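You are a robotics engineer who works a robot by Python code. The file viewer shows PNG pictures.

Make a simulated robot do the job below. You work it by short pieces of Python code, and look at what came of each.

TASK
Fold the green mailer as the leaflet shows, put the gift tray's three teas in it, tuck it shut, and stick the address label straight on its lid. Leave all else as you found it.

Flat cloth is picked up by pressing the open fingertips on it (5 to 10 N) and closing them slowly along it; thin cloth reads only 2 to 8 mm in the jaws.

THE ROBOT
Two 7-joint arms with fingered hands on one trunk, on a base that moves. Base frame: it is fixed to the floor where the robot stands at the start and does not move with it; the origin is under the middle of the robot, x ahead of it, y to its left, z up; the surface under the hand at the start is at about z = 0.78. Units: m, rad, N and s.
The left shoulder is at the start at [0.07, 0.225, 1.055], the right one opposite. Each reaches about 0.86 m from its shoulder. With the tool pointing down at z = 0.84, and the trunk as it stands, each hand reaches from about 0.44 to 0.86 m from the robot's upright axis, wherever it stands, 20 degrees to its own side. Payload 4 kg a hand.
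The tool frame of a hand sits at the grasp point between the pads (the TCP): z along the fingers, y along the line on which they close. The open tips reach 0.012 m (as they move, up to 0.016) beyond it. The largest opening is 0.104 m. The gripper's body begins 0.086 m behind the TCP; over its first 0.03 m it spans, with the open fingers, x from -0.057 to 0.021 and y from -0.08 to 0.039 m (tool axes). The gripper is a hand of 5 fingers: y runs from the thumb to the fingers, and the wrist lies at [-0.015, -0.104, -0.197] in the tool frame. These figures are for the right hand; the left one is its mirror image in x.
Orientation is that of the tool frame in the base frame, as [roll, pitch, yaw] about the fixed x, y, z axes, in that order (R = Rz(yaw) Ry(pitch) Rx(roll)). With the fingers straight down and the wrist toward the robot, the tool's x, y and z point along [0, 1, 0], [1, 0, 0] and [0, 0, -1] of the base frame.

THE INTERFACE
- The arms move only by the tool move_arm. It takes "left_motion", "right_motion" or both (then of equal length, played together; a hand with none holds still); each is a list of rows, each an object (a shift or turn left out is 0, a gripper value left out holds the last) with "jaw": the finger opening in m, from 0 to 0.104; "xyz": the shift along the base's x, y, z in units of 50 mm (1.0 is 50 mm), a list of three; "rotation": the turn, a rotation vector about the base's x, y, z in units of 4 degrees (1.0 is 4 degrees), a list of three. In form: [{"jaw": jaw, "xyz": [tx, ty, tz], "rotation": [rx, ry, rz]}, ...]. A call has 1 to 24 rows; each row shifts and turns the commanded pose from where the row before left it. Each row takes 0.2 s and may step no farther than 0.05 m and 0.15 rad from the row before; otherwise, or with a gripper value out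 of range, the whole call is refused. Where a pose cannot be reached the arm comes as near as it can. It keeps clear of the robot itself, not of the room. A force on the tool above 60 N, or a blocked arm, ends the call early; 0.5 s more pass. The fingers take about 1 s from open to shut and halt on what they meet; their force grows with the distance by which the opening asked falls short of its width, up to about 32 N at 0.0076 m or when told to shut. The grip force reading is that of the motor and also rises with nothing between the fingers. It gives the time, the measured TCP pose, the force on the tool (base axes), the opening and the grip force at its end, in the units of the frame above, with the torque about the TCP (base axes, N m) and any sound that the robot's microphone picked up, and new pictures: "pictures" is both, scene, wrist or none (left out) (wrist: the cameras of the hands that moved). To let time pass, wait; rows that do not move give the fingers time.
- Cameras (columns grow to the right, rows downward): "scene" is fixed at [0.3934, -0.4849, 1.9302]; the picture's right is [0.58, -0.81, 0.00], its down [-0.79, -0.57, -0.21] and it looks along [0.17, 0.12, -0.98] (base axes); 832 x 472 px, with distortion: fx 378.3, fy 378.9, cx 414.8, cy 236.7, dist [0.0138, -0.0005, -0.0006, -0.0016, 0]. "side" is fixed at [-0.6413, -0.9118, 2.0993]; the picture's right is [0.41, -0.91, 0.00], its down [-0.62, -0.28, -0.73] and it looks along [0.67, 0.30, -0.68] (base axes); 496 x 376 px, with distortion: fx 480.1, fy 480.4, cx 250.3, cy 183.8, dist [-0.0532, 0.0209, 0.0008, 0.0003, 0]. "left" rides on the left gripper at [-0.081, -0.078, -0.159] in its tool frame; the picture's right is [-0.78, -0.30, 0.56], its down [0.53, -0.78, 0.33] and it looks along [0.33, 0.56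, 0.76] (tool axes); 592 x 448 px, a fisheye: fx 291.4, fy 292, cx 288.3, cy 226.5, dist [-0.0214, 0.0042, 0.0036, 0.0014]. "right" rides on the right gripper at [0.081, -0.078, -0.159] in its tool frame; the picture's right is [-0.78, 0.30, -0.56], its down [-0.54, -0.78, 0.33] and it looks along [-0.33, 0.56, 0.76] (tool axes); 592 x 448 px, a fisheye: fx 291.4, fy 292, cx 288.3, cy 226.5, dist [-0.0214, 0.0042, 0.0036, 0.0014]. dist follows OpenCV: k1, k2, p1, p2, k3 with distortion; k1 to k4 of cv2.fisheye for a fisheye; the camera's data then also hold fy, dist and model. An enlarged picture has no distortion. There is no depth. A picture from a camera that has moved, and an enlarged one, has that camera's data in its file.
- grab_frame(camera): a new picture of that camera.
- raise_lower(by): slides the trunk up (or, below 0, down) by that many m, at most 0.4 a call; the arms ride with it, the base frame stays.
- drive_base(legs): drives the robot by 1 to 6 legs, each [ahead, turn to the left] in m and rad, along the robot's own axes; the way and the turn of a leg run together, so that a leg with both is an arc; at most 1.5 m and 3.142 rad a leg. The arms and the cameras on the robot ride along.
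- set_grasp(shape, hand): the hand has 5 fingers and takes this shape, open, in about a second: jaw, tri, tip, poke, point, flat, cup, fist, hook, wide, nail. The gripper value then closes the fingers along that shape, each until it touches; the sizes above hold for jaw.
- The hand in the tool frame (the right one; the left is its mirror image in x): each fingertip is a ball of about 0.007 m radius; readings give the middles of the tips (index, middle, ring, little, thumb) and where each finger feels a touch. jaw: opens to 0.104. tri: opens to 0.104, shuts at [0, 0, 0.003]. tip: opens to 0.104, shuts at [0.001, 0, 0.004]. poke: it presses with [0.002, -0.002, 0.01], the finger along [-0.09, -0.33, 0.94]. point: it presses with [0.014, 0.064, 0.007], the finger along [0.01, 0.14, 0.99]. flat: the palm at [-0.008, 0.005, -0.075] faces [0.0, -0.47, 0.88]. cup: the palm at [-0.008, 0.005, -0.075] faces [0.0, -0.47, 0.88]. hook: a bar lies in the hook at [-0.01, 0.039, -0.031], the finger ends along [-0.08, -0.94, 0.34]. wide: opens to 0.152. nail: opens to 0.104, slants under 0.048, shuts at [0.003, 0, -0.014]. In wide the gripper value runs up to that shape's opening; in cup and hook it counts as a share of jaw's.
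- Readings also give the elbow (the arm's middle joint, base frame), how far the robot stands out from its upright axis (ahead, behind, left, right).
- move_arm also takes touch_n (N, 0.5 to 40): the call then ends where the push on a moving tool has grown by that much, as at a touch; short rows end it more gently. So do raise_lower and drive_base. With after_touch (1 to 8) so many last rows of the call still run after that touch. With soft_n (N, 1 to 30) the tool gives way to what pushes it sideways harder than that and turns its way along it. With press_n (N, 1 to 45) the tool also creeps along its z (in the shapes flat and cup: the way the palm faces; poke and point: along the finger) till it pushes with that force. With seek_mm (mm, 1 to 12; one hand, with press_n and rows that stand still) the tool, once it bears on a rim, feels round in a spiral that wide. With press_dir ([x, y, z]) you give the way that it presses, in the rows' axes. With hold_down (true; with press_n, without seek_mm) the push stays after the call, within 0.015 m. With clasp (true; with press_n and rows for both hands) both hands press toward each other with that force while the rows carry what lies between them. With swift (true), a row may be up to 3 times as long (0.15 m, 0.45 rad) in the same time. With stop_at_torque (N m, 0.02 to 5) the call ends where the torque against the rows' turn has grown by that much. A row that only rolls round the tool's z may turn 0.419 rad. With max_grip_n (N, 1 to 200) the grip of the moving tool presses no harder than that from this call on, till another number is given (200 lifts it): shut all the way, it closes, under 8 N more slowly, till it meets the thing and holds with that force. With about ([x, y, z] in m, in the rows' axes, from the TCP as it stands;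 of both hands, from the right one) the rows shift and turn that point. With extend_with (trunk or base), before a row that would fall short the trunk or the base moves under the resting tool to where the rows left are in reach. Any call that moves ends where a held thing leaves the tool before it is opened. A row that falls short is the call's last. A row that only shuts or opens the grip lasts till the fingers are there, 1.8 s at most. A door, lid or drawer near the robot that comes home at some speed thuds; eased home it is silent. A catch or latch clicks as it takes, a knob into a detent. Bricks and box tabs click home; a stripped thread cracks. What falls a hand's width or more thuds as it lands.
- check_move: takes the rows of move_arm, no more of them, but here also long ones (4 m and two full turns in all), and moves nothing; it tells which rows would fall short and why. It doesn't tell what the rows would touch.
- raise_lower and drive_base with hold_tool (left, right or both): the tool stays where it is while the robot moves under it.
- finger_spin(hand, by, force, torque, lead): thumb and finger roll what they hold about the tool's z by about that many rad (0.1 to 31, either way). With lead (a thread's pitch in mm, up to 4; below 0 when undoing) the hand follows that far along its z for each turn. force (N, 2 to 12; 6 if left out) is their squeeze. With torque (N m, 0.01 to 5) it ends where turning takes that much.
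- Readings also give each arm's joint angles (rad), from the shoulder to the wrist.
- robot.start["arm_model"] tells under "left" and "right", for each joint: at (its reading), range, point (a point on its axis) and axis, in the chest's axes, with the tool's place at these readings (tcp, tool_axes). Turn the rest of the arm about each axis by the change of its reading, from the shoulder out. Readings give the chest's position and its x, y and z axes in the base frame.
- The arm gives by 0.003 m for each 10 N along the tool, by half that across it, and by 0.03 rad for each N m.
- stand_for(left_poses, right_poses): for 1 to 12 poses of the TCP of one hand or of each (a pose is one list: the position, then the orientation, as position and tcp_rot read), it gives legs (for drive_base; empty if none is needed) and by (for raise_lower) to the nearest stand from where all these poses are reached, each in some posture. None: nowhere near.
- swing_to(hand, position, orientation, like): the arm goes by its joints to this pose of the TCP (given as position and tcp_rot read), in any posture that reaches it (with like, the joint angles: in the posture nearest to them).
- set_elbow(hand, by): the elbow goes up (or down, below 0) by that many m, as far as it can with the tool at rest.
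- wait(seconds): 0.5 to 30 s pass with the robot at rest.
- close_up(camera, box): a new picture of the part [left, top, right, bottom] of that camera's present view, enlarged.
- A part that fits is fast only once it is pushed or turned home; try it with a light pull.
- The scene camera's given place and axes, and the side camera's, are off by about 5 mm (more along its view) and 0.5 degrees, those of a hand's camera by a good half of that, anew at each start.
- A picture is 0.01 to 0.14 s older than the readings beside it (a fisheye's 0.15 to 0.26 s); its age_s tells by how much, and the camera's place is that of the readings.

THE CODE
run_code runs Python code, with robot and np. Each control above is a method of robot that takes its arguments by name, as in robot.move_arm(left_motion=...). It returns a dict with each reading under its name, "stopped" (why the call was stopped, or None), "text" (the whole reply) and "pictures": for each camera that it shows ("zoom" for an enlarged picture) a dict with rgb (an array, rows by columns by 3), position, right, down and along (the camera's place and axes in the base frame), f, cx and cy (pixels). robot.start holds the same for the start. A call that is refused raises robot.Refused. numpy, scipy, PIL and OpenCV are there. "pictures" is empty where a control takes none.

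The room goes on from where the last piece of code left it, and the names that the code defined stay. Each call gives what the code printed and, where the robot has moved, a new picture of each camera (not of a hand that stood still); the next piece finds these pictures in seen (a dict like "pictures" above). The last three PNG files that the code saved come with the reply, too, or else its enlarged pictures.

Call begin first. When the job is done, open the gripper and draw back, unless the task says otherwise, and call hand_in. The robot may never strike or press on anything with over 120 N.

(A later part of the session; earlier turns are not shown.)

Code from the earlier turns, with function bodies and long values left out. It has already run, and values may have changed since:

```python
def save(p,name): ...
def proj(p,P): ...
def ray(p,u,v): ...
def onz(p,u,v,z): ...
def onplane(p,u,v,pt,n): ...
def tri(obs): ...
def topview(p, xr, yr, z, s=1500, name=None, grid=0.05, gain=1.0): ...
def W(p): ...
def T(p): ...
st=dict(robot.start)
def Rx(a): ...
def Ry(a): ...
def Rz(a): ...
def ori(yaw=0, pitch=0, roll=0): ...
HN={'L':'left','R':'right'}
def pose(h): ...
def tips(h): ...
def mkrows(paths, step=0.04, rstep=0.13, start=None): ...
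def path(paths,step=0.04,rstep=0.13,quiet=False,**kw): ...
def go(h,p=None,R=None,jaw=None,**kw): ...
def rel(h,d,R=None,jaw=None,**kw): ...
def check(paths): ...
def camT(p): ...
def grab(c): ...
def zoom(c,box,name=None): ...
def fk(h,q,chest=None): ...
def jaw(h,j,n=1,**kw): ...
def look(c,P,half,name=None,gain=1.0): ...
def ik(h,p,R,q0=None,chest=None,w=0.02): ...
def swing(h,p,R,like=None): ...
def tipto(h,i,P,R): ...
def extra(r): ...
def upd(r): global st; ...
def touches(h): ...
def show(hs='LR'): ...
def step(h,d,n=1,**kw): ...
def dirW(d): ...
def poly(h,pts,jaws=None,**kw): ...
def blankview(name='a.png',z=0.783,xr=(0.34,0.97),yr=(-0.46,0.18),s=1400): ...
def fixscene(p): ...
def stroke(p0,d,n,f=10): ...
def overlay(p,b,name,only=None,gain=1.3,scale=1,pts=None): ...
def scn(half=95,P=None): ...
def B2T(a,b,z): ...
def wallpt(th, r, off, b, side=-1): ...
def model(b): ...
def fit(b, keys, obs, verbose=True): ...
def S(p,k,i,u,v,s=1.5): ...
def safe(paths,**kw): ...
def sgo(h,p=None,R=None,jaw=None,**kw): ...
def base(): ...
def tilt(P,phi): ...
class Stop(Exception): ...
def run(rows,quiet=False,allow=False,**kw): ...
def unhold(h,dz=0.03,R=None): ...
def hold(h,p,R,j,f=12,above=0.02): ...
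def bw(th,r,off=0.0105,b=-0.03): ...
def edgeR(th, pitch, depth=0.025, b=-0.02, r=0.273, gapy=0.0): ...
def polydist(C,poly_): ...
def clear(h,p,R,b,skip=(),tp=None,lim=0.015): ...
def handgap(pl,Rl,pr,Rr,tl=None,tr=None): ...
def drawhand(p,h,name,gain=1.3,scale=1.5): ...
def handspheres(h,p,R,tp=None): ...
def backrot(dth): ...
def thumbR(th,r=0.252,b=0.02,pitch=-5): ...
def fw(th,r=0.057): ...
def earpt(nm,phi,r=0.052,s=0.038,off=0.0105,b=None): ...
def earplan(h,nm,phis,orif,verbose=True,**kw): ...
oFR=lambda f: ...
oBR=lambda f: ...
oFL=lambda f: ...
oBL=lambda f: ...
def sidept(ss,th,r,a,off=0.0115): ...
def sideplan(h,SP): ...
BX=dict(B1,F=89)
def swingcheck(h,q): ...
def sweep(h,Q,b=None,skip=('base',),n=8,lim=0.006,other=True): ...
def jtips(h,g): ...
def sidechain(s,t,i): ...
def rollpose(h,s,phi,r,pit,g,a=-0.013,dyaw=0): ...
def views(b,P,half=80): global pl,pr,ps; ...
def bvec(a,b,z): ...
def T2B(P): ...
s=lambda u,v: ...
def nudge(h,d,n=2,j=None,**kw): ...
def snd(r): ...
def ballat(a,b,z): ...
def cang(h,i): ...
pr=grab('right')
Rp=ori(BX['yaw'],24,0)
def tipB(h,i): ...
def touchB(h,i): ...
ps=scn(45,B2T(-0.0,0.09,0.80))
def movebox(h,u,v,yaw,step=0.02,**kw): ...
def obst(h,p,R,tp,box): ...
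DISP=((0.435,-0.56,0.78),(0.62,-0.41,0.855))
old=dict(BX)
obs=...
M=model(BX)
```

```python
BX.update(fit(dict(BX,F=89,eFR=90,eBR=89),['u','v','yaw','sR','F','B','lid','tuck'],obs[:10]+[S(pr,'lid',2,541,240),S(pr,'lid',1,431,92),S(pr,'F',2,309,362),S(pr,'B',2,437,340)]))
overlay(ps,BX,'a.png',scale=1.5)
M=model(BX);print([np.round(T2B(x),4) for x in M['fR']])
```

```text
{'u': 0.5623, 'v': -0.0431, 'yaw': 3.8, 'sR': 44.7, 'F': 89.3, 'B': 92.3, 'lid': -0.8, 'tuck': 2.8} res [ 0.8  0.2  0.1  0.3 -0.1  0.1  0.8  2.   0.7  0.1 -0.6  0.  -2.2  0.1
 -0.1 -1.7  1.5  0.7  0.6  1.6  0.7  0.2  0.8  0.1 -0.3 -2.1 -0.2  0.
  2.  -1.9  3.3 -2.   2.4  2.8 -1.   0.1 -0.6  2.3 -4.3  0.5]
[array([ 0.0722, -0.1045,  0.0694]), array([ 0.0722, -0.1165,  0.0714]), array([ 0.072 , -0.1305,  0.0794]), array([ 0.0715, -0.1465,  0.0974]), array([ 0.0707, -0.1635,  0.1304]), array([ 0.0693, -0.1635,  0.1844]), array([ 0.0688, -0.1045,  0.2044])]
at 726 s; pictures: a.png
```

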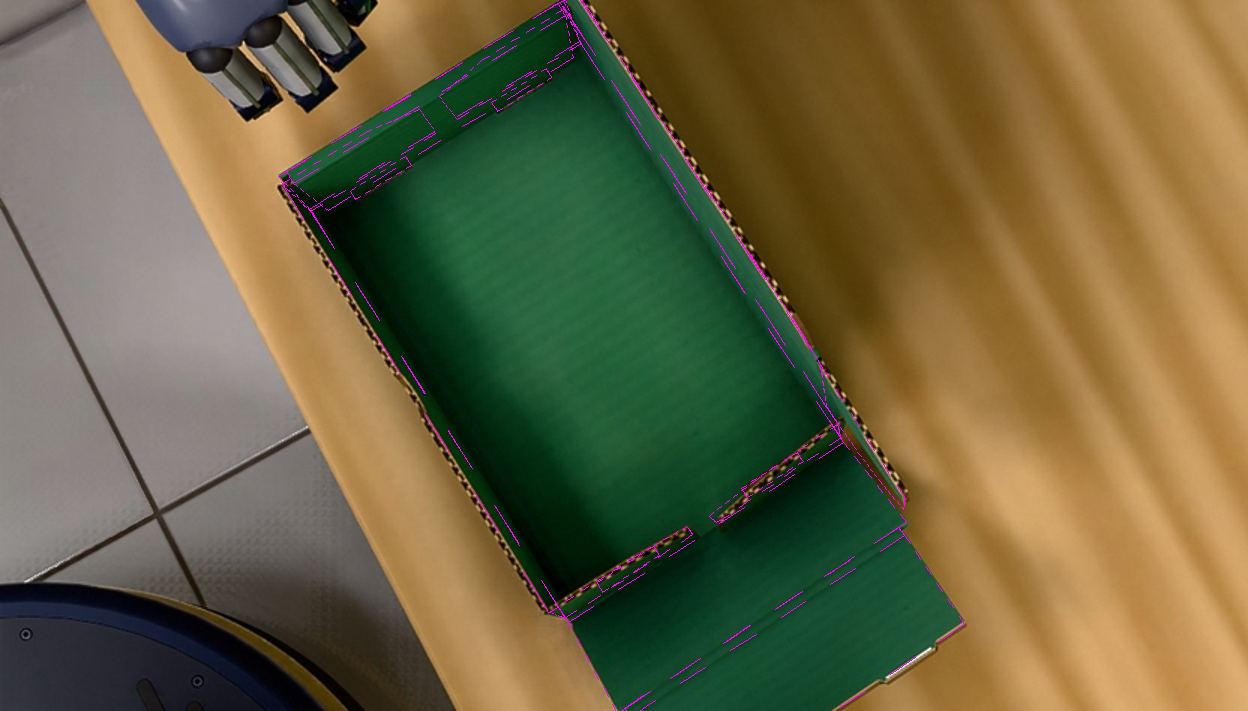

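```python
BX.update(B=91,lid=0.5,tuck=1)
r=upd(robot.set_grasp(shape='tip',hand='left'));jaw('L',0.03,quiet=True)
r=upd(robot.set_grasp(shape='jaw',hand='right'));jaw('R',0.04,quiet=True)
R=ori(-90+BX['yaw'],0,0);p=B2T(-0.003,0.042,0.793)
Ql=[(p+[0,0,0.14],R,0.03),(p,R,0.03)]
print(sweep('L',Ql,lim=0.01))
safe({'L':Ql[:1]},quiet=True)
hold('L',p,R,0.03,15)
def lidpt(ang,r,b,off=0.0):
    # ang: lid's angle from the vertical, + = forward; off: toward the front (inner face)
    t=np.radians(ang);return B2T(0.075-r*np.sin(t)-off*np.cos(t),b,0.783+0.0675+r*np.cos(t)-off*np.sin(t))
Rq=ori(BX['yaw']+15,50,0);tp=np.array(st['right_fingertips'][1])
Q=[(lidpt(a,0.125,-0.07,0.0085)-Rq@tp,Rq) for a in (18,2,-10,-20,-30)]
for (p_,R_),a in zip(Q,(2,2,-10,-20,-30)): print(np.round(p_,3),clear('R',p_,R_,dict(BX,lid=a-1)),handgap(*pose('L'),p_,R_))
print(sweep('R',Q[:1]))
check({'R':Q});
```

```text
{}
  >> stopped in row 6 (left hand): the force on the tool changed by as much as was asked; the commanded pose now lies on the row's line, as far along as the tool got
  >> left_still pressing with: 15
L p [ 0.5588 -0.0038  0.7958] z [ 0. -0. -1.] y [ 0.07 -1.    0.  ] F [-2.1  1.4 14.6] gap 0.0296 gf 0.1 tip touch [[-0.003, 0.0232, 0.0122], None, None, None, [-0.0035, -0.0273, 0.0126]]
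[ 0.572 -0.107  0.949] [] ('palm', 'tip4', 76)
[ 0.606 -0.105  0.957] [('lid', 'f1', -2), ('fR', 'tip3', 2), ('tuck', 'f1', -2)] ('palm', 'tip4', 81)
[ 0.632 -0.103  0.957] [('lid', 'tip2', -1), ('fR', 'tip3', 5), ('tuck', 'f1', 2)] ('palm', 'tip4', 83)
[ 0.654 -0.102  0.953] [('lid', 'tip2', 0), ('fR', 'tip3', 7), ('tuck', 'tip2', 5)] ('palm', 'tip4', 83)
[ 0.674 -0.101  0.945] [('lid', 'tip1', 0), ('fR', 'tip3', 8), ('tuck', 'tip2', 8)] ('palm', 'thumb', 83)
{}
CHECK every row is in reach
right fingertips at the last pose, as now bent (base frame): [[0.589, -0.372, 0.962], [0.588, -0.389, 0.962], [0.584, -0.405, 0.966], [0.573, -0.42, 0.974], [0.553, -0.374, 0.921]]
at 737 s; pictures: scene, right, left, side
```

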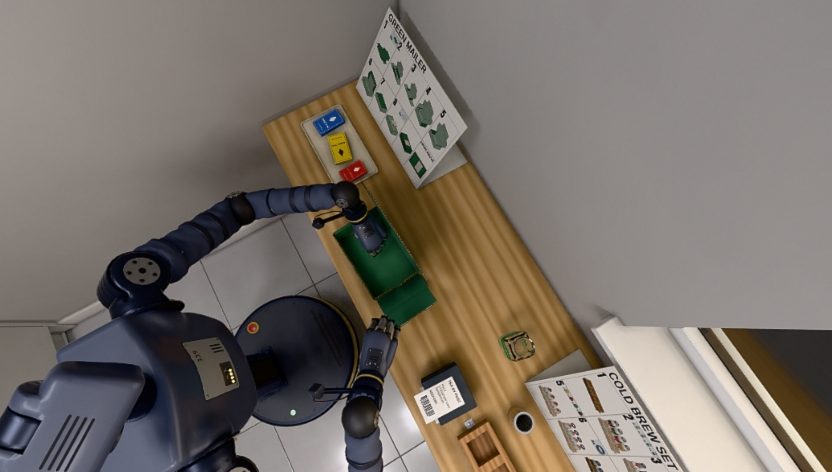

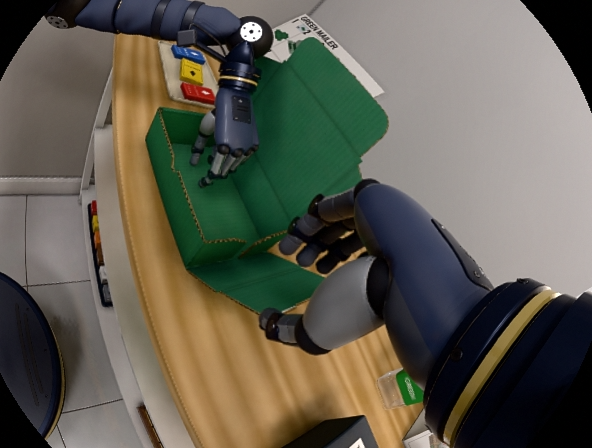

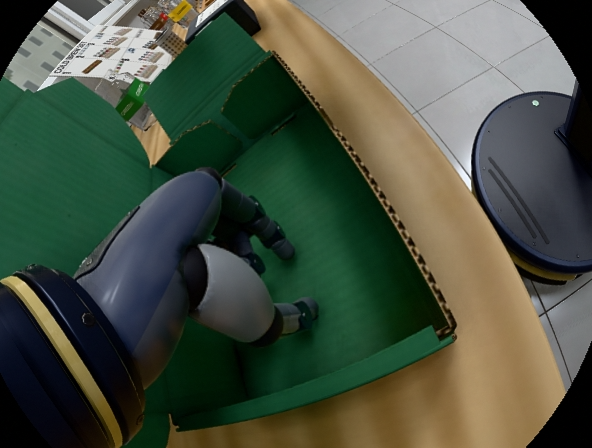

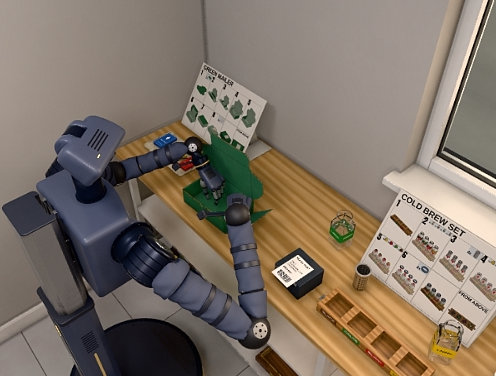

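```python
Rq=ori(BX['yaw']+5,55,0)
Q=[(lidpt(a,0.115,-0.055,0.0085)-Rq@tp,Rq) for a in (20,2,-10,-20,-30)]
print(sweep('R',Q[:1]),[handgap(*pose('L'),*q) for q in Q])
safe({'R':Q[:1]},quiet=True)
for q in Q[1:]: r=path({'R':[q]},step=0.01)
path({'R':[Q[2],Q[0]]},step=0.02)
ps=scn(95,[BX['u']+0.02,BX['v']-0.03,0.8]); overlay(ps,dict(BX,B=89,lid=-5),'a.png',scale=1.5)
```

```text
{} [('palm', 'tip4', 50), ('palm', 'thumb', 56), ('palm', 'thumb', 56), ('palm', 'thumb', 54), ('palm', 'thumb', 55)]
  >> left_still pressing with: 15
  >> left_still pressing with: 15
R p [ 0.6074 -0.0854  0.9435] z [ 0.81  0.13 -0.57] y [0.57 0.09 0.82] F [-0.  -0.1 -0.6] gap 0.0402 gf 0.1 jaw touch None
  >> left_still pressing with: 15
R p [ 0.6321 -0.0836  0.9443] z [ 0.81  0.12 -0.58] y [0.57 0.09 0.82] F [-0.4 -0.5  0.3] gap 0.0407 gf 0.0 jaw touch [None, [-0.0138, 0.0325, 0.009], None, None, None]
  >> left_still pressing with: 15
R p [ 0.6512 -0.0856  0.9441] z [ 0.81  0.12 -0.58] y [0.57 0.09 0.82] F [-1.6  0.  -0.4] gap 0.0403 gf 0.0 jaw touch [None, [-0.0154, 0.0246, 0.0119], None, None, None]
  >> left_still pressing with: 15
R p [ 0.6714 -0.0802  0.9341] z [ 0.82  0.12 -0.57] y [0.56 0.08 0.82] F [-2.  -1.2  1.4] gap 0.0413 gf 0.1 jaw touch [None, [-0.0167, 0.0262, 0.0112], None, None, None]
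  >> left_still pressing with: 15
R p [ 0.5729 -0.0904  0.9343] z [ 0.81  0.12 -0.57] y [0.57 0.08 0.82] F [ 0.9  0.3 -0.7] gap 0.0399 gf 0.1 jaw touch None
at 747 s; pictures: scene, right, side, a.png
```

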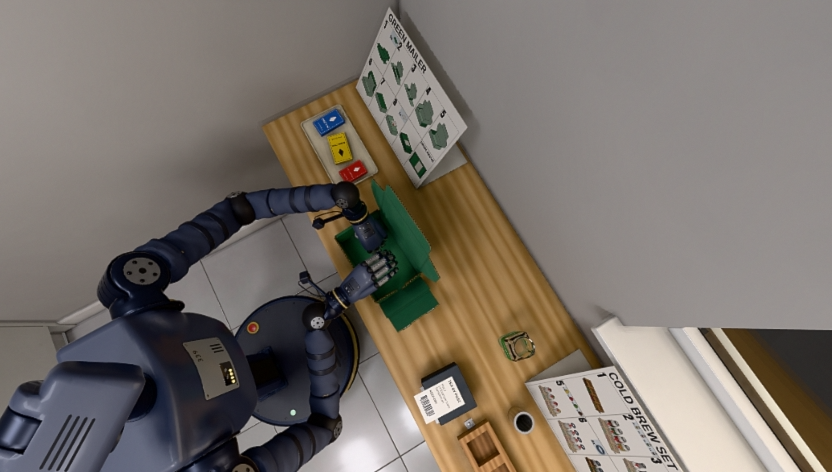

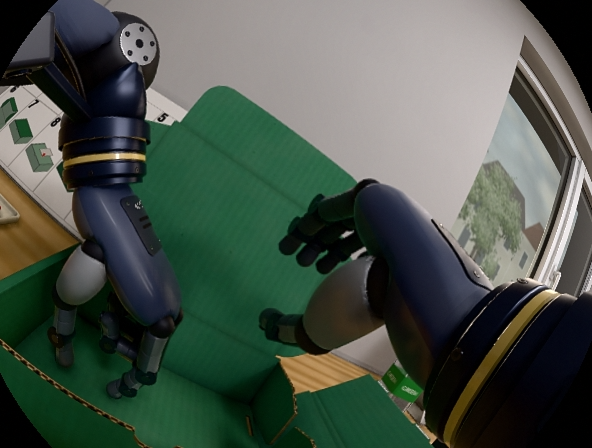

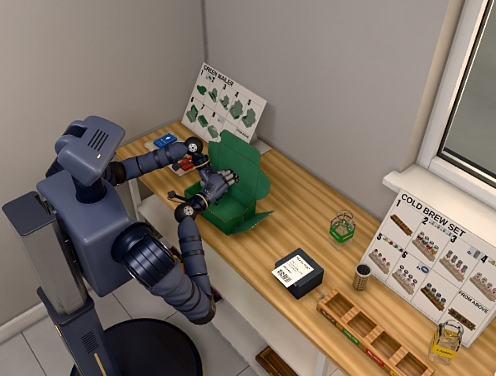

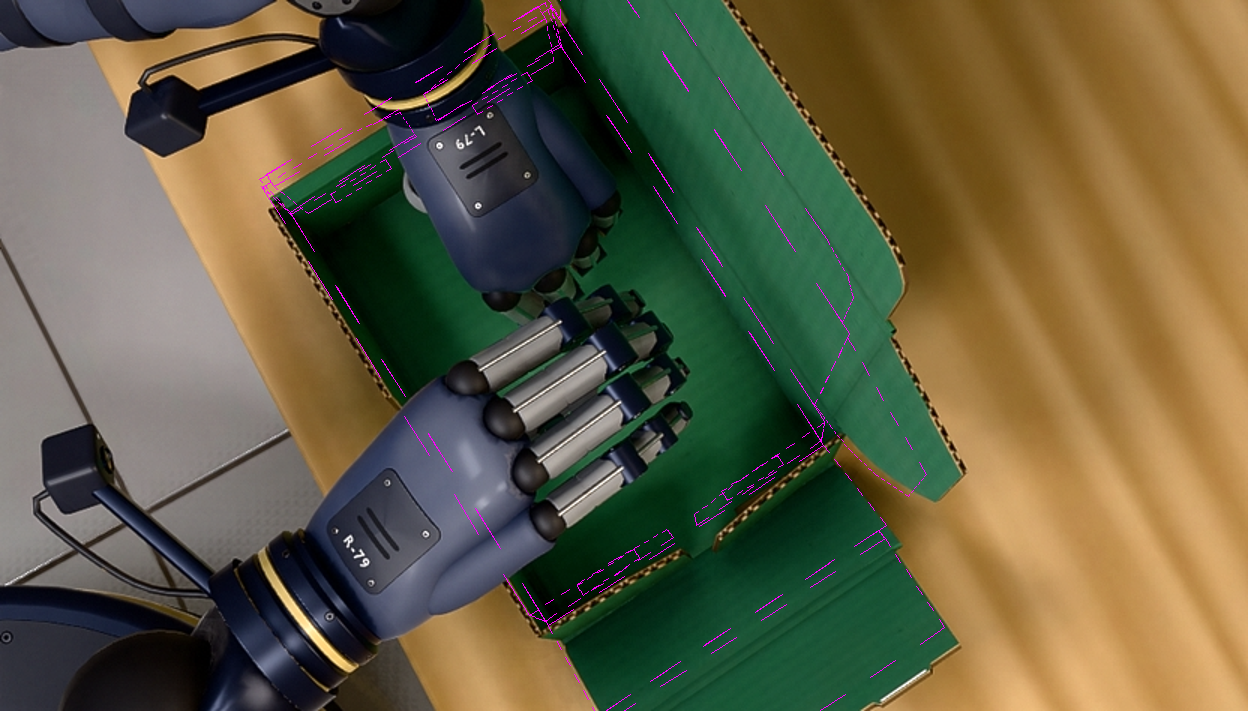

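```python
obs=[S(ps,'sR',1,901,546),S(ps,'iR',1,958,646),S(ps,'F',1,273,210),S(ps,'F',2,541,633),S(ps,'B',2,841,441),S(ps,'sL',2,275,201),S(ps,'fR',5,963,472),S(ps,'fR',4,936,500),S(ps,'lid',2,891,334),S(ps,'tuck',(4,3),790,90)]
BX.update(fit(dict(BX,B=89,lid=-9),['u','v','yaw','sR','F','B','lid','tuck'],obs))
PR=[(37,0,0.056,36,0.05),(48,0,0.056,39,0.05),(60,8,0.054,43,0.056),(70,15,0.052,45,0.062),(90,30,0.048,44,0.065),(90,60,0.046,42,0.06),(90,90,0.046,29,0.056)]
QR=[rollpose('R',*a) for a in PR]
for a,q in zip(PR,QR): print(a,np.round(q[0],3),q[3]['thz'],q[3]['cl'],obst('R',q[0],q[1],jtips('R',q[2]),DISP),handgap(*pose('L'),q[0],q[1],tr=jtips('R',q[2])))
QR=[q[:3] for q in QR]
pre=[(np.array([0.50,-0.18,0.97]),ori(45,40,0),0.05),(QR[0][0]+bvec(0,-0.02,0.12),QR[0][1],0.05),(QR[0][0]+bvec(0,-0.02,0.005),QR[0][1],0.05)]
print(sweep('R',pre),obst('R',pre[2][0],pre[2][1],jtips('R',0.05),DISP))
check({'R':pre+QR});
```

```text
{'u': 0.5629, 'v': -0.0529, 'yaw': 4.2, 'sR': 44.3, 'F': 88.9, 'B': 88.0, 'lid': -8.9, 'tuck': -0.1} res [ 0.6  1.4  0.2  1.1 -0.7  0.1 -0.1  1.7  0.6  0.1 -1.1 -0.   0.6  1.7
  0.3 -1.8  1.6  0.7 -0.3 -2.3 -0.1 -1.  -1.9 -0.1  0.9 -0.4  0.1 -0. ]
(37, 0, 0.056, 36, 0.05) [ 0.568 -0.307  0.839] 0.035 [('iR', 'tip1', -7)] ('thumb', 17) ('palm', 'f1', 216)
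(48, 0, 0.056, 39, 0.05) [ 0.567 -0.29   0.858] 0.052 [('iR', 'tip1', -6)] ('thumb', 37) ('palm', 'f1', 203)
(60, 8, 0.054, 43, 0.056) [ 0.565 -0.263  0.875] 0.065 [('iR', 'tip1', -2)] ('wrist', 54) ('palm', 'tip1', 179)
(70, 15, 0.052, 45, 0.062) [ 0.564 -0.238  0.882] 0.069 [('iR', 'tip1', 2)] ('wrist', 56) ('palm', 'tip1', 155)
(90, 30, 0.048, 44, 0.065) [ 0.56  -0.183  0.881] 0.068 [('iR', 'tip1', 3)] ('wrist', 61) ('palm', 'tip1', 100)
(90, 60, 0.046, 42, 0.06) [ 0.558 -0.161  0.868] 0.058 [('iR', 'tip1', 3)] ('wrist', 63) ('palm', 'tip1', 76)
(90, 90, 0.046, 29, 0.056) [ 0.557 -0.15   0.854] 0.051 [('eFR', 'tip4', 7), ('sR', 'tip4', 5), ('iR', 'tip1', 3)] ('wrist', 106) ('palm', 'f1', 56)
{} ('thumb', 0)
CHECK every row is in reach
right fingertips at the last pose, as now bent (base frame): [[0.446, -0.344, 0.864], [0.462, -0.35, 0.864], [0.477, -0.357, 0.868], [0.49, -0.367, 0.879], [0.435, -0.392, 0.838]]
at 747 s; pictures: scene, side
```

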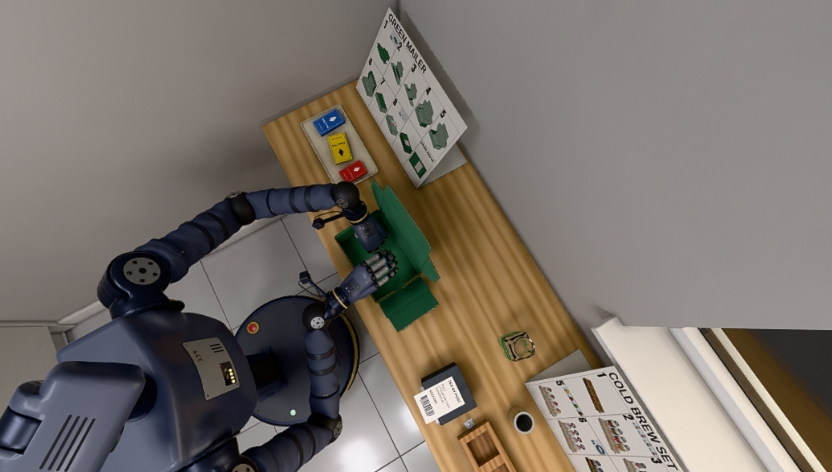

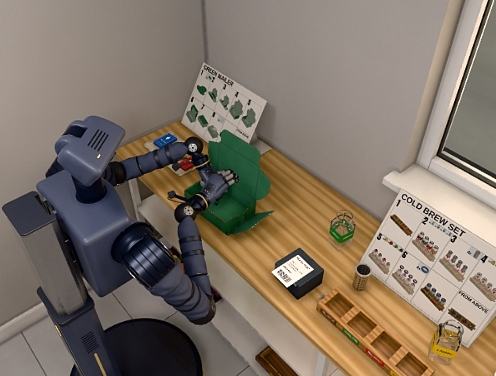

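```python
pre=[(np.array([0.50,-0.18,0.97]),ori(45,40,0),0.05),(QR[0][0]+bvec(0,-0.006,0.11),QR[0][1],0.05),(QR[0][0]+bvec(0,-0.006,0.006),QR[0][1],0.05)]
print(sweep('R',pre),obst('R',pre[2][0],pre[2][1],jtips('R',0.05),DISP))
safe({'R':pre[:2]})
def forearm(h,box,rad=0.042):
    p,R=pose(h);w=p+R@np.array([-0.015 if h=='R' else 0.015,-0.104,-0.197]);e=T(st[HN[h]+'_elbow'])
    C=w+(e-w)*np.linspace(0,1,20)[:,None];lo,hi=np.array(box[0]),np.array(box[1])
    return np.round(w,3),np.round(e,3),round(float((np.linalg.norm(np.maximum(0,np.maximum(lo-C,C-hi)),axis=1)-rad).min())*1000)
print(forearm('R',DISP),st['right_joint angles'])
sgo('R',pre[2][0]+[0,0,0.04],pre[2][1]);print(forearm('R',DISP))
```

```text
{} ('thumb', 14)
  >> left_still pressing with: 15
R p [ 0.5692 -0.3114  0.9491] z [-0.05  0.58 -0.81] y [-0.06  0.81  0.59] F [0.2 0.6 0.2] gap 0.0488 gf 0.1 jaw touch None
(array([ 0.6  , -0.509,  1.048]), array([ 0.319, -0.616,  1.132]), 151) [1.585, 0.934, -1.874, 1.361, -0.14, 1.159, 1.386]
  >> left_still pressing with: 15
R p [ 0.5694 -0.3136  0.885 ] z [-0.04  0.58 -0.81] y [-0.06  0.81  0.59] F [ 0.  -0.1  0.4] gap 0.0488 gf 0.2 jaw touch None
(array([ 0.599, -0.512,  0.984]), array([ 0.328, -0.608,  1.102]), 87)
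at 752 s; pictures: scene, right, side
```

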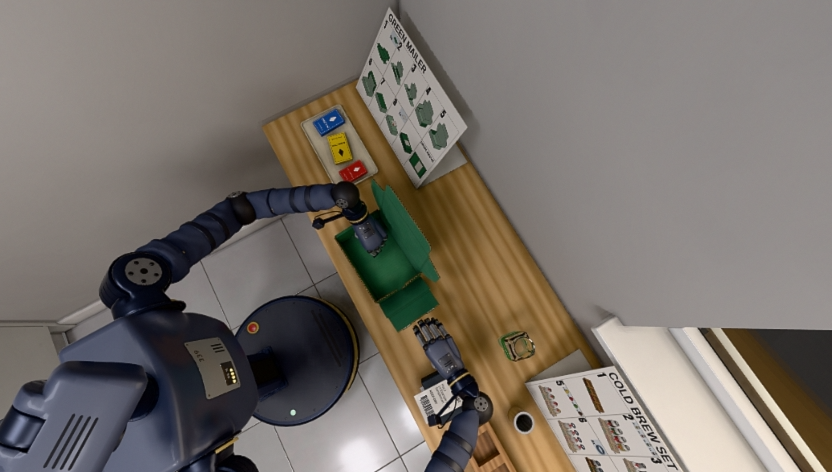

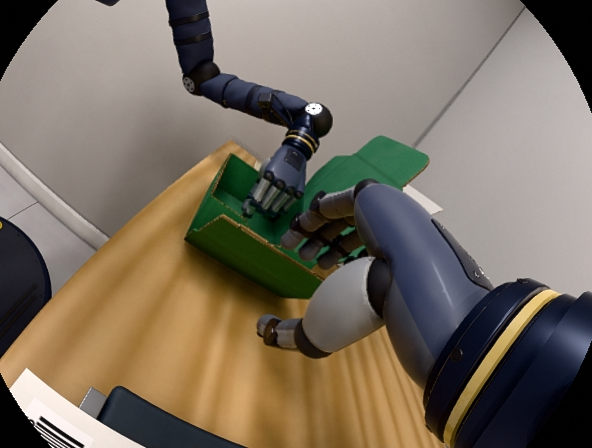

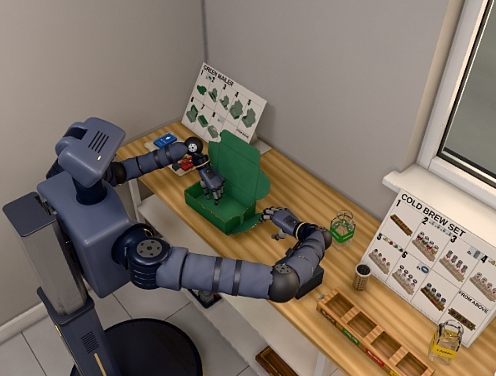

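```python
PR2=[(90,105,0.046,22,0.053),(90,120,0.046,15,0.049),(90,135,0.046,9,0.043),(90,150,0.046,4,0.036),(90,180,0.044,0,0.013)]
QR2=[rollpose('R',*a)[:3] for a in PR2]
check({'R':pre[2:]+QR+QR2});
print(st['right_joint angles'],[j['range'] for j in robot.start['arm_model']['right']['joints']] if 'joints' in robot.start['arm_model']['right'] else robot.start['arm_model']['right'])
```

```text
CHECK every row is in reach
right fingertips at the last pose, as now bent (base frame): [[0.442, -0.352, 0.807], [0.458, -0.358, 0.807], [0.473, -0.363, 0.811], [0.489, -0.367, 0.823], [0.425, -0.414, 0.808]]
[1.443, 0.895, -1.862, 1.29, -0.131, 1.147, 1.262] {'at': [0.8217, 2.18445, -0.63617, 2.01481, 2.02615, -0.99047, 0.05009], 'range': [[-1.15192, 2.96706], [-0.40143, 2.56563], [-2.56563, 2.56563], [0.03491, 2.51327], [-2.86234, 2.86234], [-2.00713, 2.00713], [-3.00197, 3.00197]], 'point': [[0.0699, -0.1548, 0.0001], [0.0699, -0.2248, 0.0001], [0.0281, -0.3057, 0.039], [-0.0513, -0.5014, 0.1347], [0.0478, -0.5149, 0.1505], [0.258, -0.506, 0.1642], [0.2911, -0.506, 0.1202]], 'axis': [[0.0, -1.0, 0.0002], [-0.6809, -0.0001, -0.7324], [-0.4218, -0.8175, 0.3923], [-0.0772, 0.4634, 0.8828], [0.997, 0.0423, 0.0649], [0.0404, -0.9987, 0.0296], [0.6019, 0.0007, -0.7986]], 'slides': [False, False, False, False, False, False, False], 'tcp': [0.3624, -0.4908, -0.0331], 'tool_axes': [[-0.0005, 1.0, 0.0005], [1.0, 0.0005, 0.0001], [0.0001, 0.0005, -1.0]]}
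at 752 s; pictures: scene, side
```

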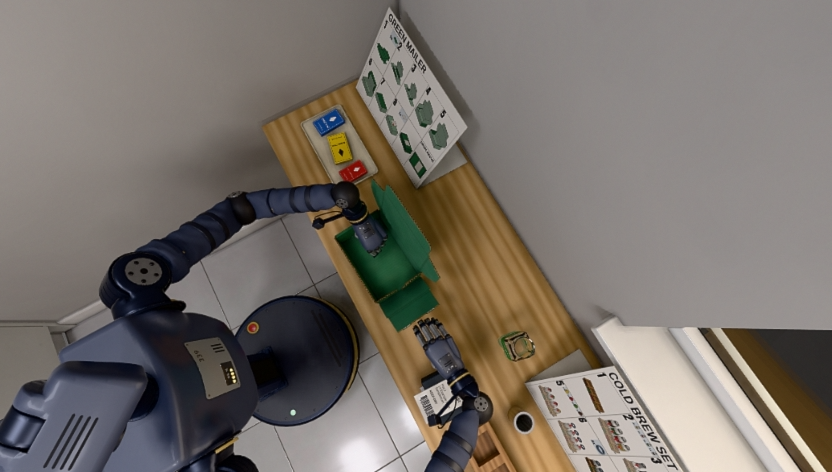

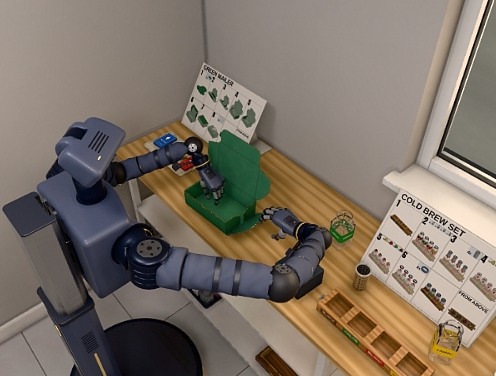

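```python
path({'R':pre[2:]},step=0.012)
for k in range(1,5):
    path({'R':[QR[k]]},step=0.012)
print(st['right_joint angles'])
views(dict(BX,sR=90,tR=15,iR=15),B2T(0,-0.06,0.83))
```

```text
>> left_still pressing with: 15
R p [ 0.5681 -0.3128  0.845 ] z [-0.04  0.58 -0.81] y [-0.06  0.81  0.59] F [ 0.7 -0.   0. ] gap 0.0488 gf 0.0 jaw touch None
  >> left_still pressing with: 15
R p [ 0.5654 -0.2888  0.8581] z [-0.04  0.63 -0.78] y [-0.06  0.78  0.63] F [ 0.4  0.2 -0.5] gap 0.0487 gf 0.1 jaw touch None
  >> left_still pressing with: 15
R p [ 0.5672 -0.2654  0.8753] z [-0.05  0.68 -0.73] y [-0.05  0.73  0.68] F [ 1.  -0.5  0.7] gap 0.0554 gf 0.1 jaw touch None
  >> left_still pressing with: 15
R p [ 0.5647 -0.2359  0.8836] z [-0.06  0.7  -0.71] y [-0.06  0.71  0.71] F [-0.9 -1.1  0.3] gap 0.061 gf 0.0 jaw touch [None, [-0.0109, 0.0511, 0.0007], None, None, None]
  >> left_still pressing with: 15
R p [ 0.559  -0.1838  0.8794] z [-0.05  0.69 -0.72] y [-0.05  0.72  0.7 ] F [ 0.1 -0.7  1.6] gap 0.0636 gf 0.2 jaw touch [[0.01, 0.0413, 0.0121], None, None, None, None]
[1.321, 0.717, -1.778, 1.365, -0.012, 0.929, 1.19]
at 758 s; pictures: scene, right, side, b.png, c.png, a.png
```

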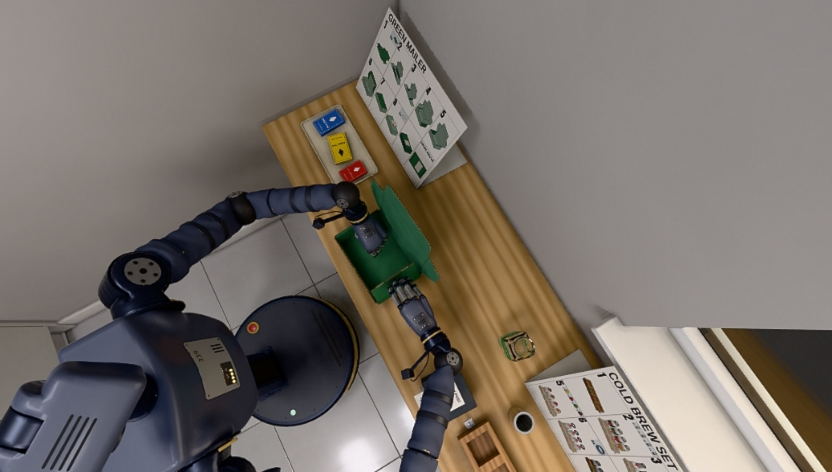

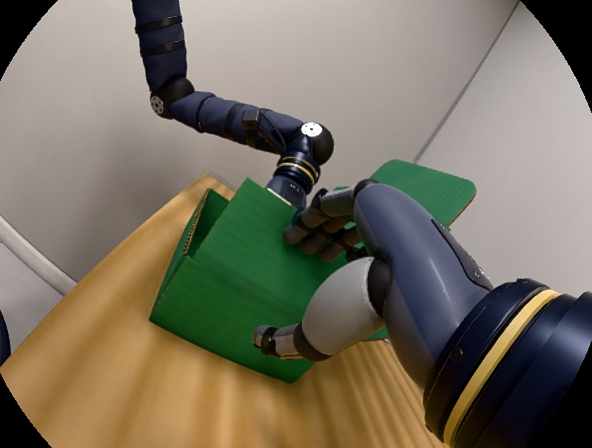

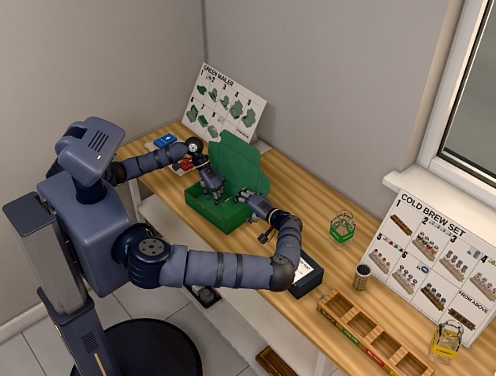

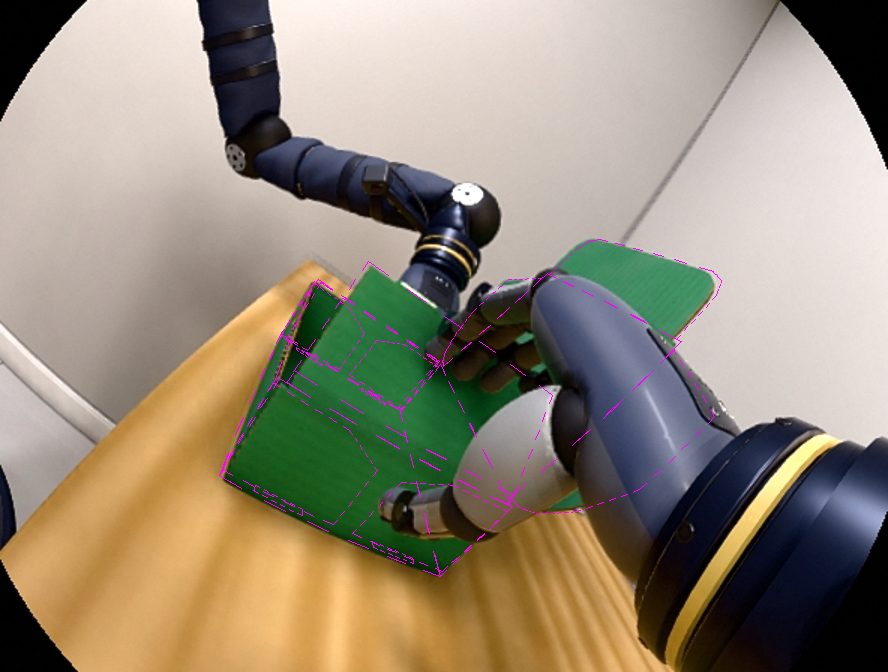

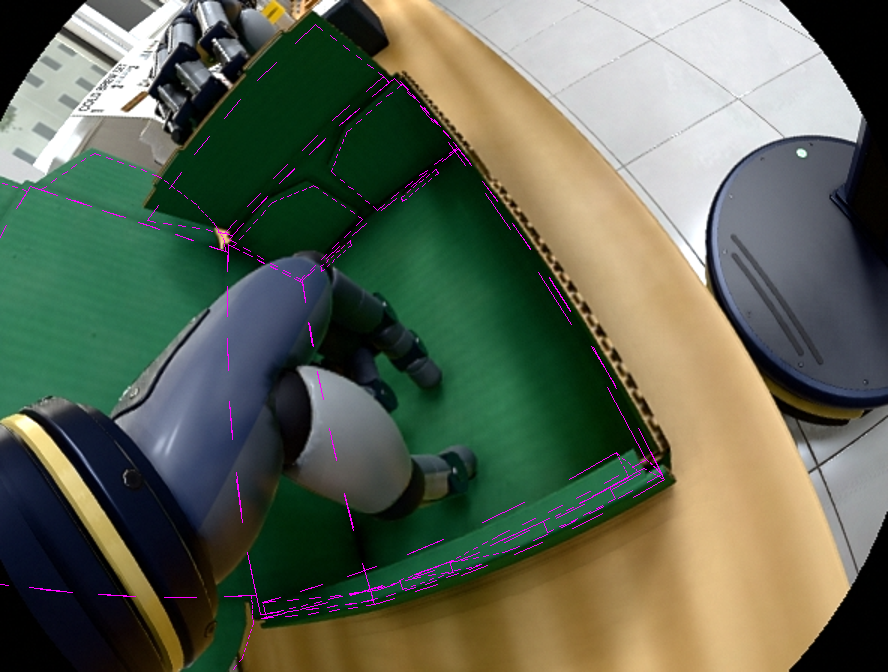

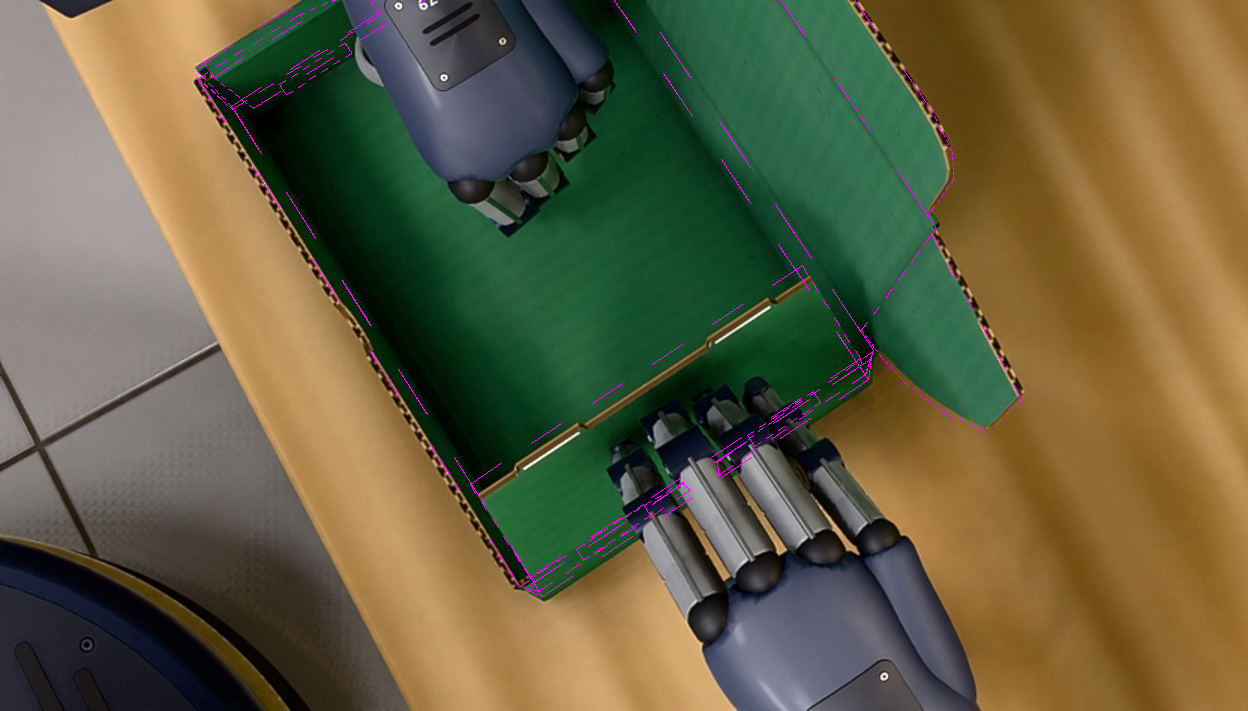

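```python
for a,db in [((90,60,0.044,42,0.058),-0.002),((90,90,0.042,29,0.052),-0.003),((90,105,0.042,22,0.049),-0.003),((90,120,0.043,15,0.046),-0.003),((90,135,0.044,9,0.041),-0.003)]:
    q=rollpose('R',*a)
    r=path({'R':[(q[0]+bvec(0,db,0),q[1],q[2])]},step=0.007,rstep=0.06)
    if abs(st['right_contact_force'][2])>14: break
views(dict(BX,sR=90,tR=68,iR=68),B2T(0,-0.06,0.83))
```

```text
>> left_still pressing with: 15
R p [ 0.5593 -0.1632  0.8671] z [-0.05  0.67 -0.74] y [-0.05  0.74  0.67] F [ 0.4 -3.2  0.4] gap 0.059 gf 0.0 jaw touch [None, [-0.0081, 0.0366, 0.0122], None, None, None]
  >> left_still pressing with: 15
R p [ 0.557  -0.1568  0.8548] z [-0.03  0.48 -0.88] y [-0.06  0.87  0.48] F [ 0.1 -1.5  2.3] gap 0.0531 gf 0.0 jaw touch [None, [-0.008, 0.032, 0.0121], None, None, None]
  >> left_still pressing with: 15
R p [ 0.5578 -0.1496  0.8486] z [-0.03  0.37 -0.93] y [-0.06  0.93  0.37] F [-1.2 -0.8  2.5] gap 0.0489 gf 0.0 jaw touch [None, [-0.0117, 0.0299, 0.0103], None, None, None]
  >> left_still pressing with: 15
R p [ 0.5569 -0.1539  0.8396] z [-0.02  0.26 -0.97] y [-0.07  0.96  0.26] F [-0.1 -0.3  3.2] gap 0.0464 gf 0.1 jaw touch [None, [-0.0104, 0.0294, 0.0122], None, None, None]
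  >> left_still pressing with: 15
R p [ 0.5564 -0.155   0.8298] z [-0.01  0.16 -0.99] y [-0.07  0.98  0.16] F [0.9 0.4 2.5] gap 0.0408 gf 0.0 jaw touch [[0.0059, 0.0248, 0.009], [-0.0128, 0.0268, 0.0105], None, None, None]
at 764 s; pictures: scene, right, side, b.png, c.png, a.png
```

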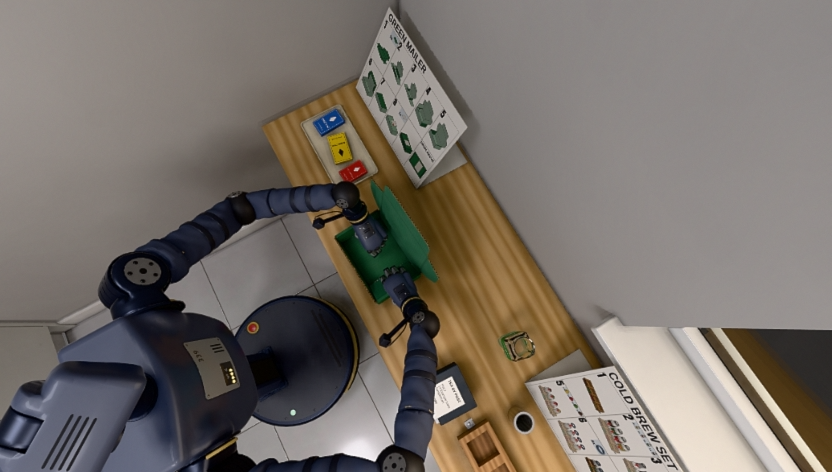

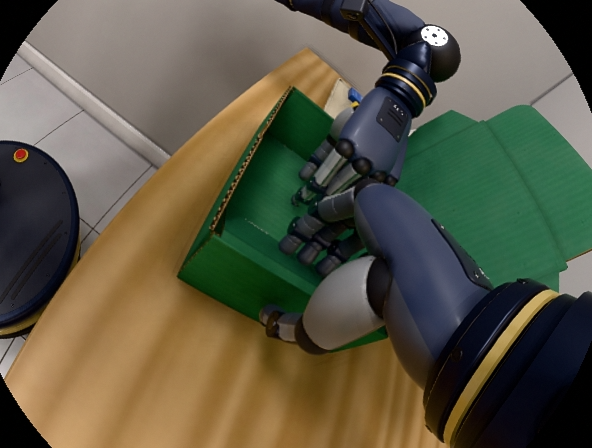

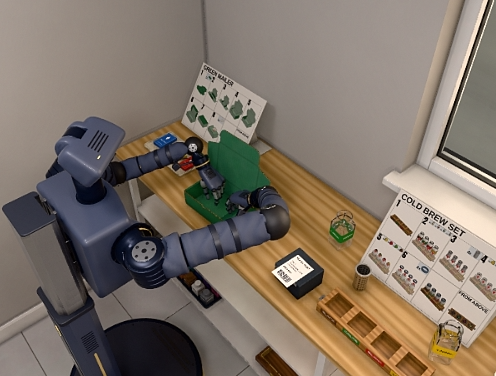

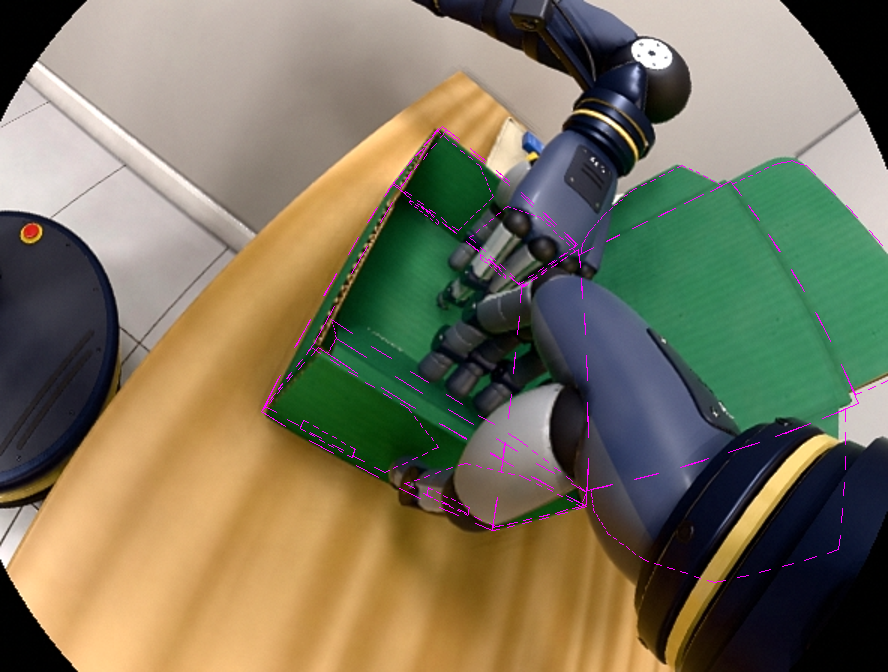

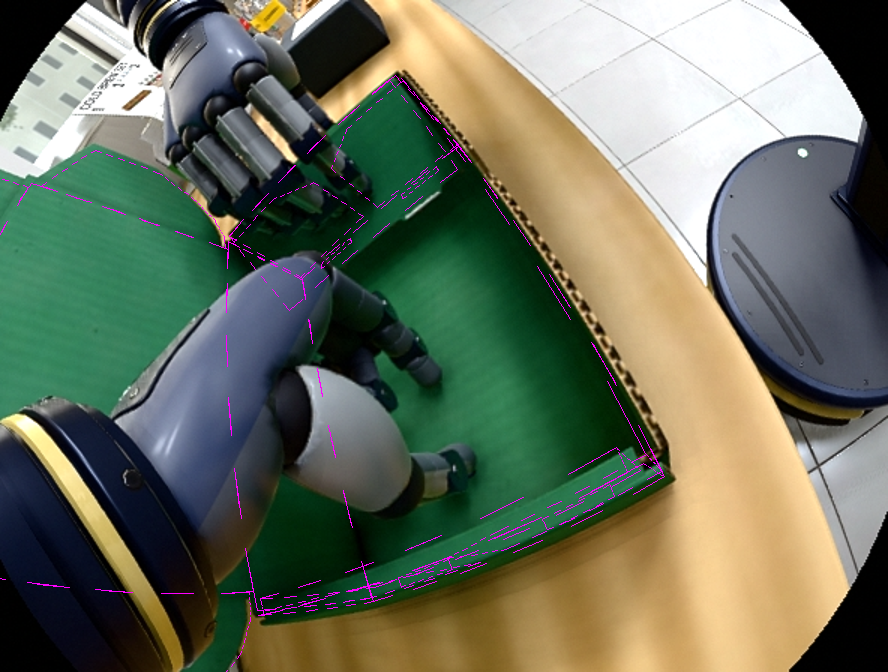

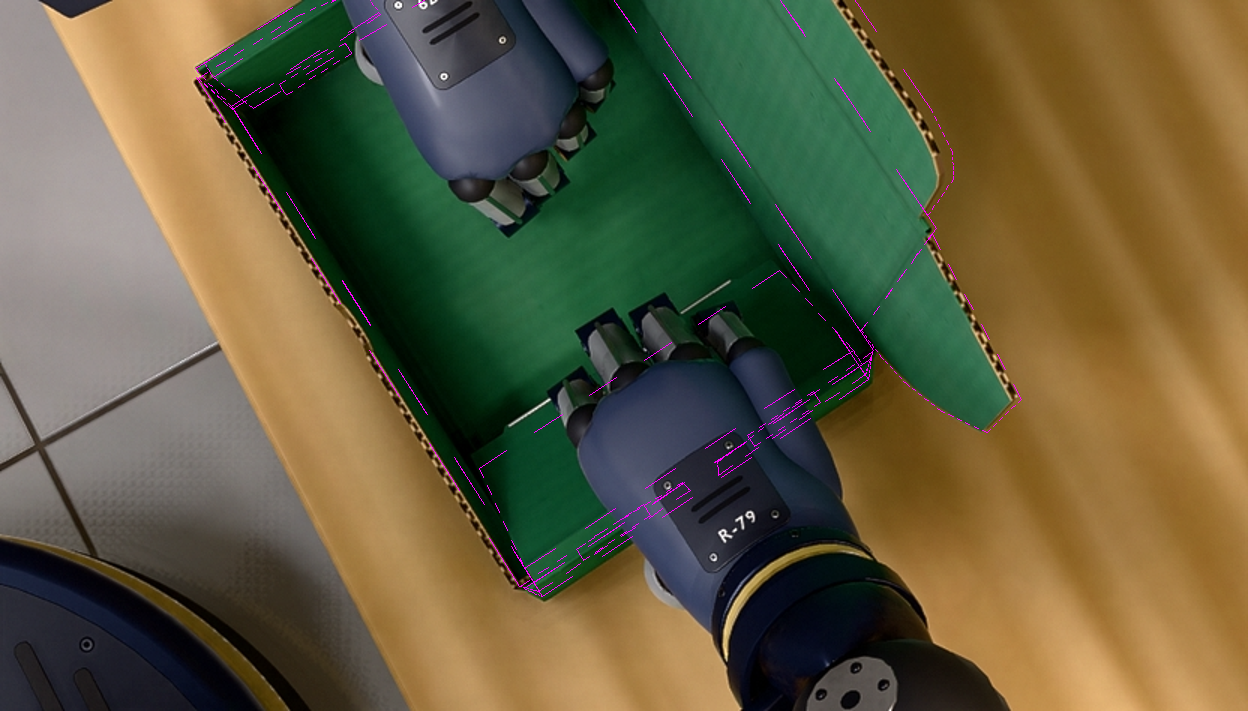

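```python
print(T2B(pose('R')[0]))
A0=-0.010
for g,b_,z_,pit in [(0.034,0.1035,0.040,5),(0.027,0.1065,0.034,2),(0.020,0.1095,0.029,1),(0.014,0.112,0.027,0),(0.008,0.114,0.027,0)]:
    r=go('R',B2T(A0,-b_,0.783+z_),ori(90+BX['yaw'],pit),g,step=0.005);snd(r)
    if st['right_grasp_force']>26: break
z1=look('left',B2T(-0.04,-0.108,0.785),25,'a.png',gain=3.0)
z2=look('left',B2T(-0.068,-0.112,0.848),20,'b.png',gain=2.0)
```

```text
[-0.01389632 -0.10136672  0.0468    ]
  >> left_still pressing with: 15
R p [ 0.5598 -0.1557  0.823 ] z [-0.01  0.09 -1.  ] y [-0.07  0.99  0.09] F [-2.4  1.6  2.5] gap 0.0334 gf 4.7 jaw touch [[0.0062, 0.0191, 0.0075], [-0.0114, 0.0182, 0.0075], [-0.0265, 0.0174, 0.0031], None, [0.0002, -0.0129, 0.0028]]
  >> left_still pressing with: 15
R p [ 0.5604 -0.1592  0.8176] z [-0.    0.03 -1.  ] y [-0.07  1.    0.03] F [-2.1  1.4  5. ] gap 0.024 gf 3.6 jaw touch [[0.0064, 0.0138, 0.0049], [-0.0108, 0.0142, 0.005], None, None, [0.0, -0.0074, 0.0019]]
  >> left_still pressing with: 15
R p [ 0.5608 -0.1608  0.8157] z [-0.    0.03 -1.  ] y [-0.07  1.    0.03] F [-2.4  4.6 12.5] gap 0.0213 gf 11.0 jaw touch [[0.007, 0.0145, 0.0057], [-0.0105, 0.0153, 0.005], [-0.0273, 0.0138, 0.0024], [-0.0423, 0.0101, -0.01], [0.0002, -0.0084, 0.0019]]
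  >> left_still pressing with: 15
R p [ 0.5616 -0.1614  0.8154] z [ 0.    0.01 -1.  ] y [-0.08  1.    0.01] F [-2.8  8.8 18.8] gap 0.0214 gf 26.0 jaw touch [[0.0064, 0.0152, 0.0048], [-0.0104, 0.0162, 0.0058], [-0.0277, 0.0149, -0.0001], [-0.0435, 0.0099, -0.01], [0.0011, -0.0057, 0.0016]]
  >> left_still pressing with: 15
R p [ 0.5604 -0.1627  0.8156] z [ 0.01  0.01 -1.  ] y [-0.08  1.    0.01] F [-3.5 14.7 27.5] gap 0.0217 gf 32.2 jaw touch [[0.0053, 0.0156, 0.0053], [-0.0127, 0.0171, 0.008], [-0.0276, 0.0149, 0.0013], [-0.0433, 0.011, -0.0095], [0.0002, -0.0066, 0.0005]]
at 769 s; pictures: scene, right, side, a.png, b.png
```

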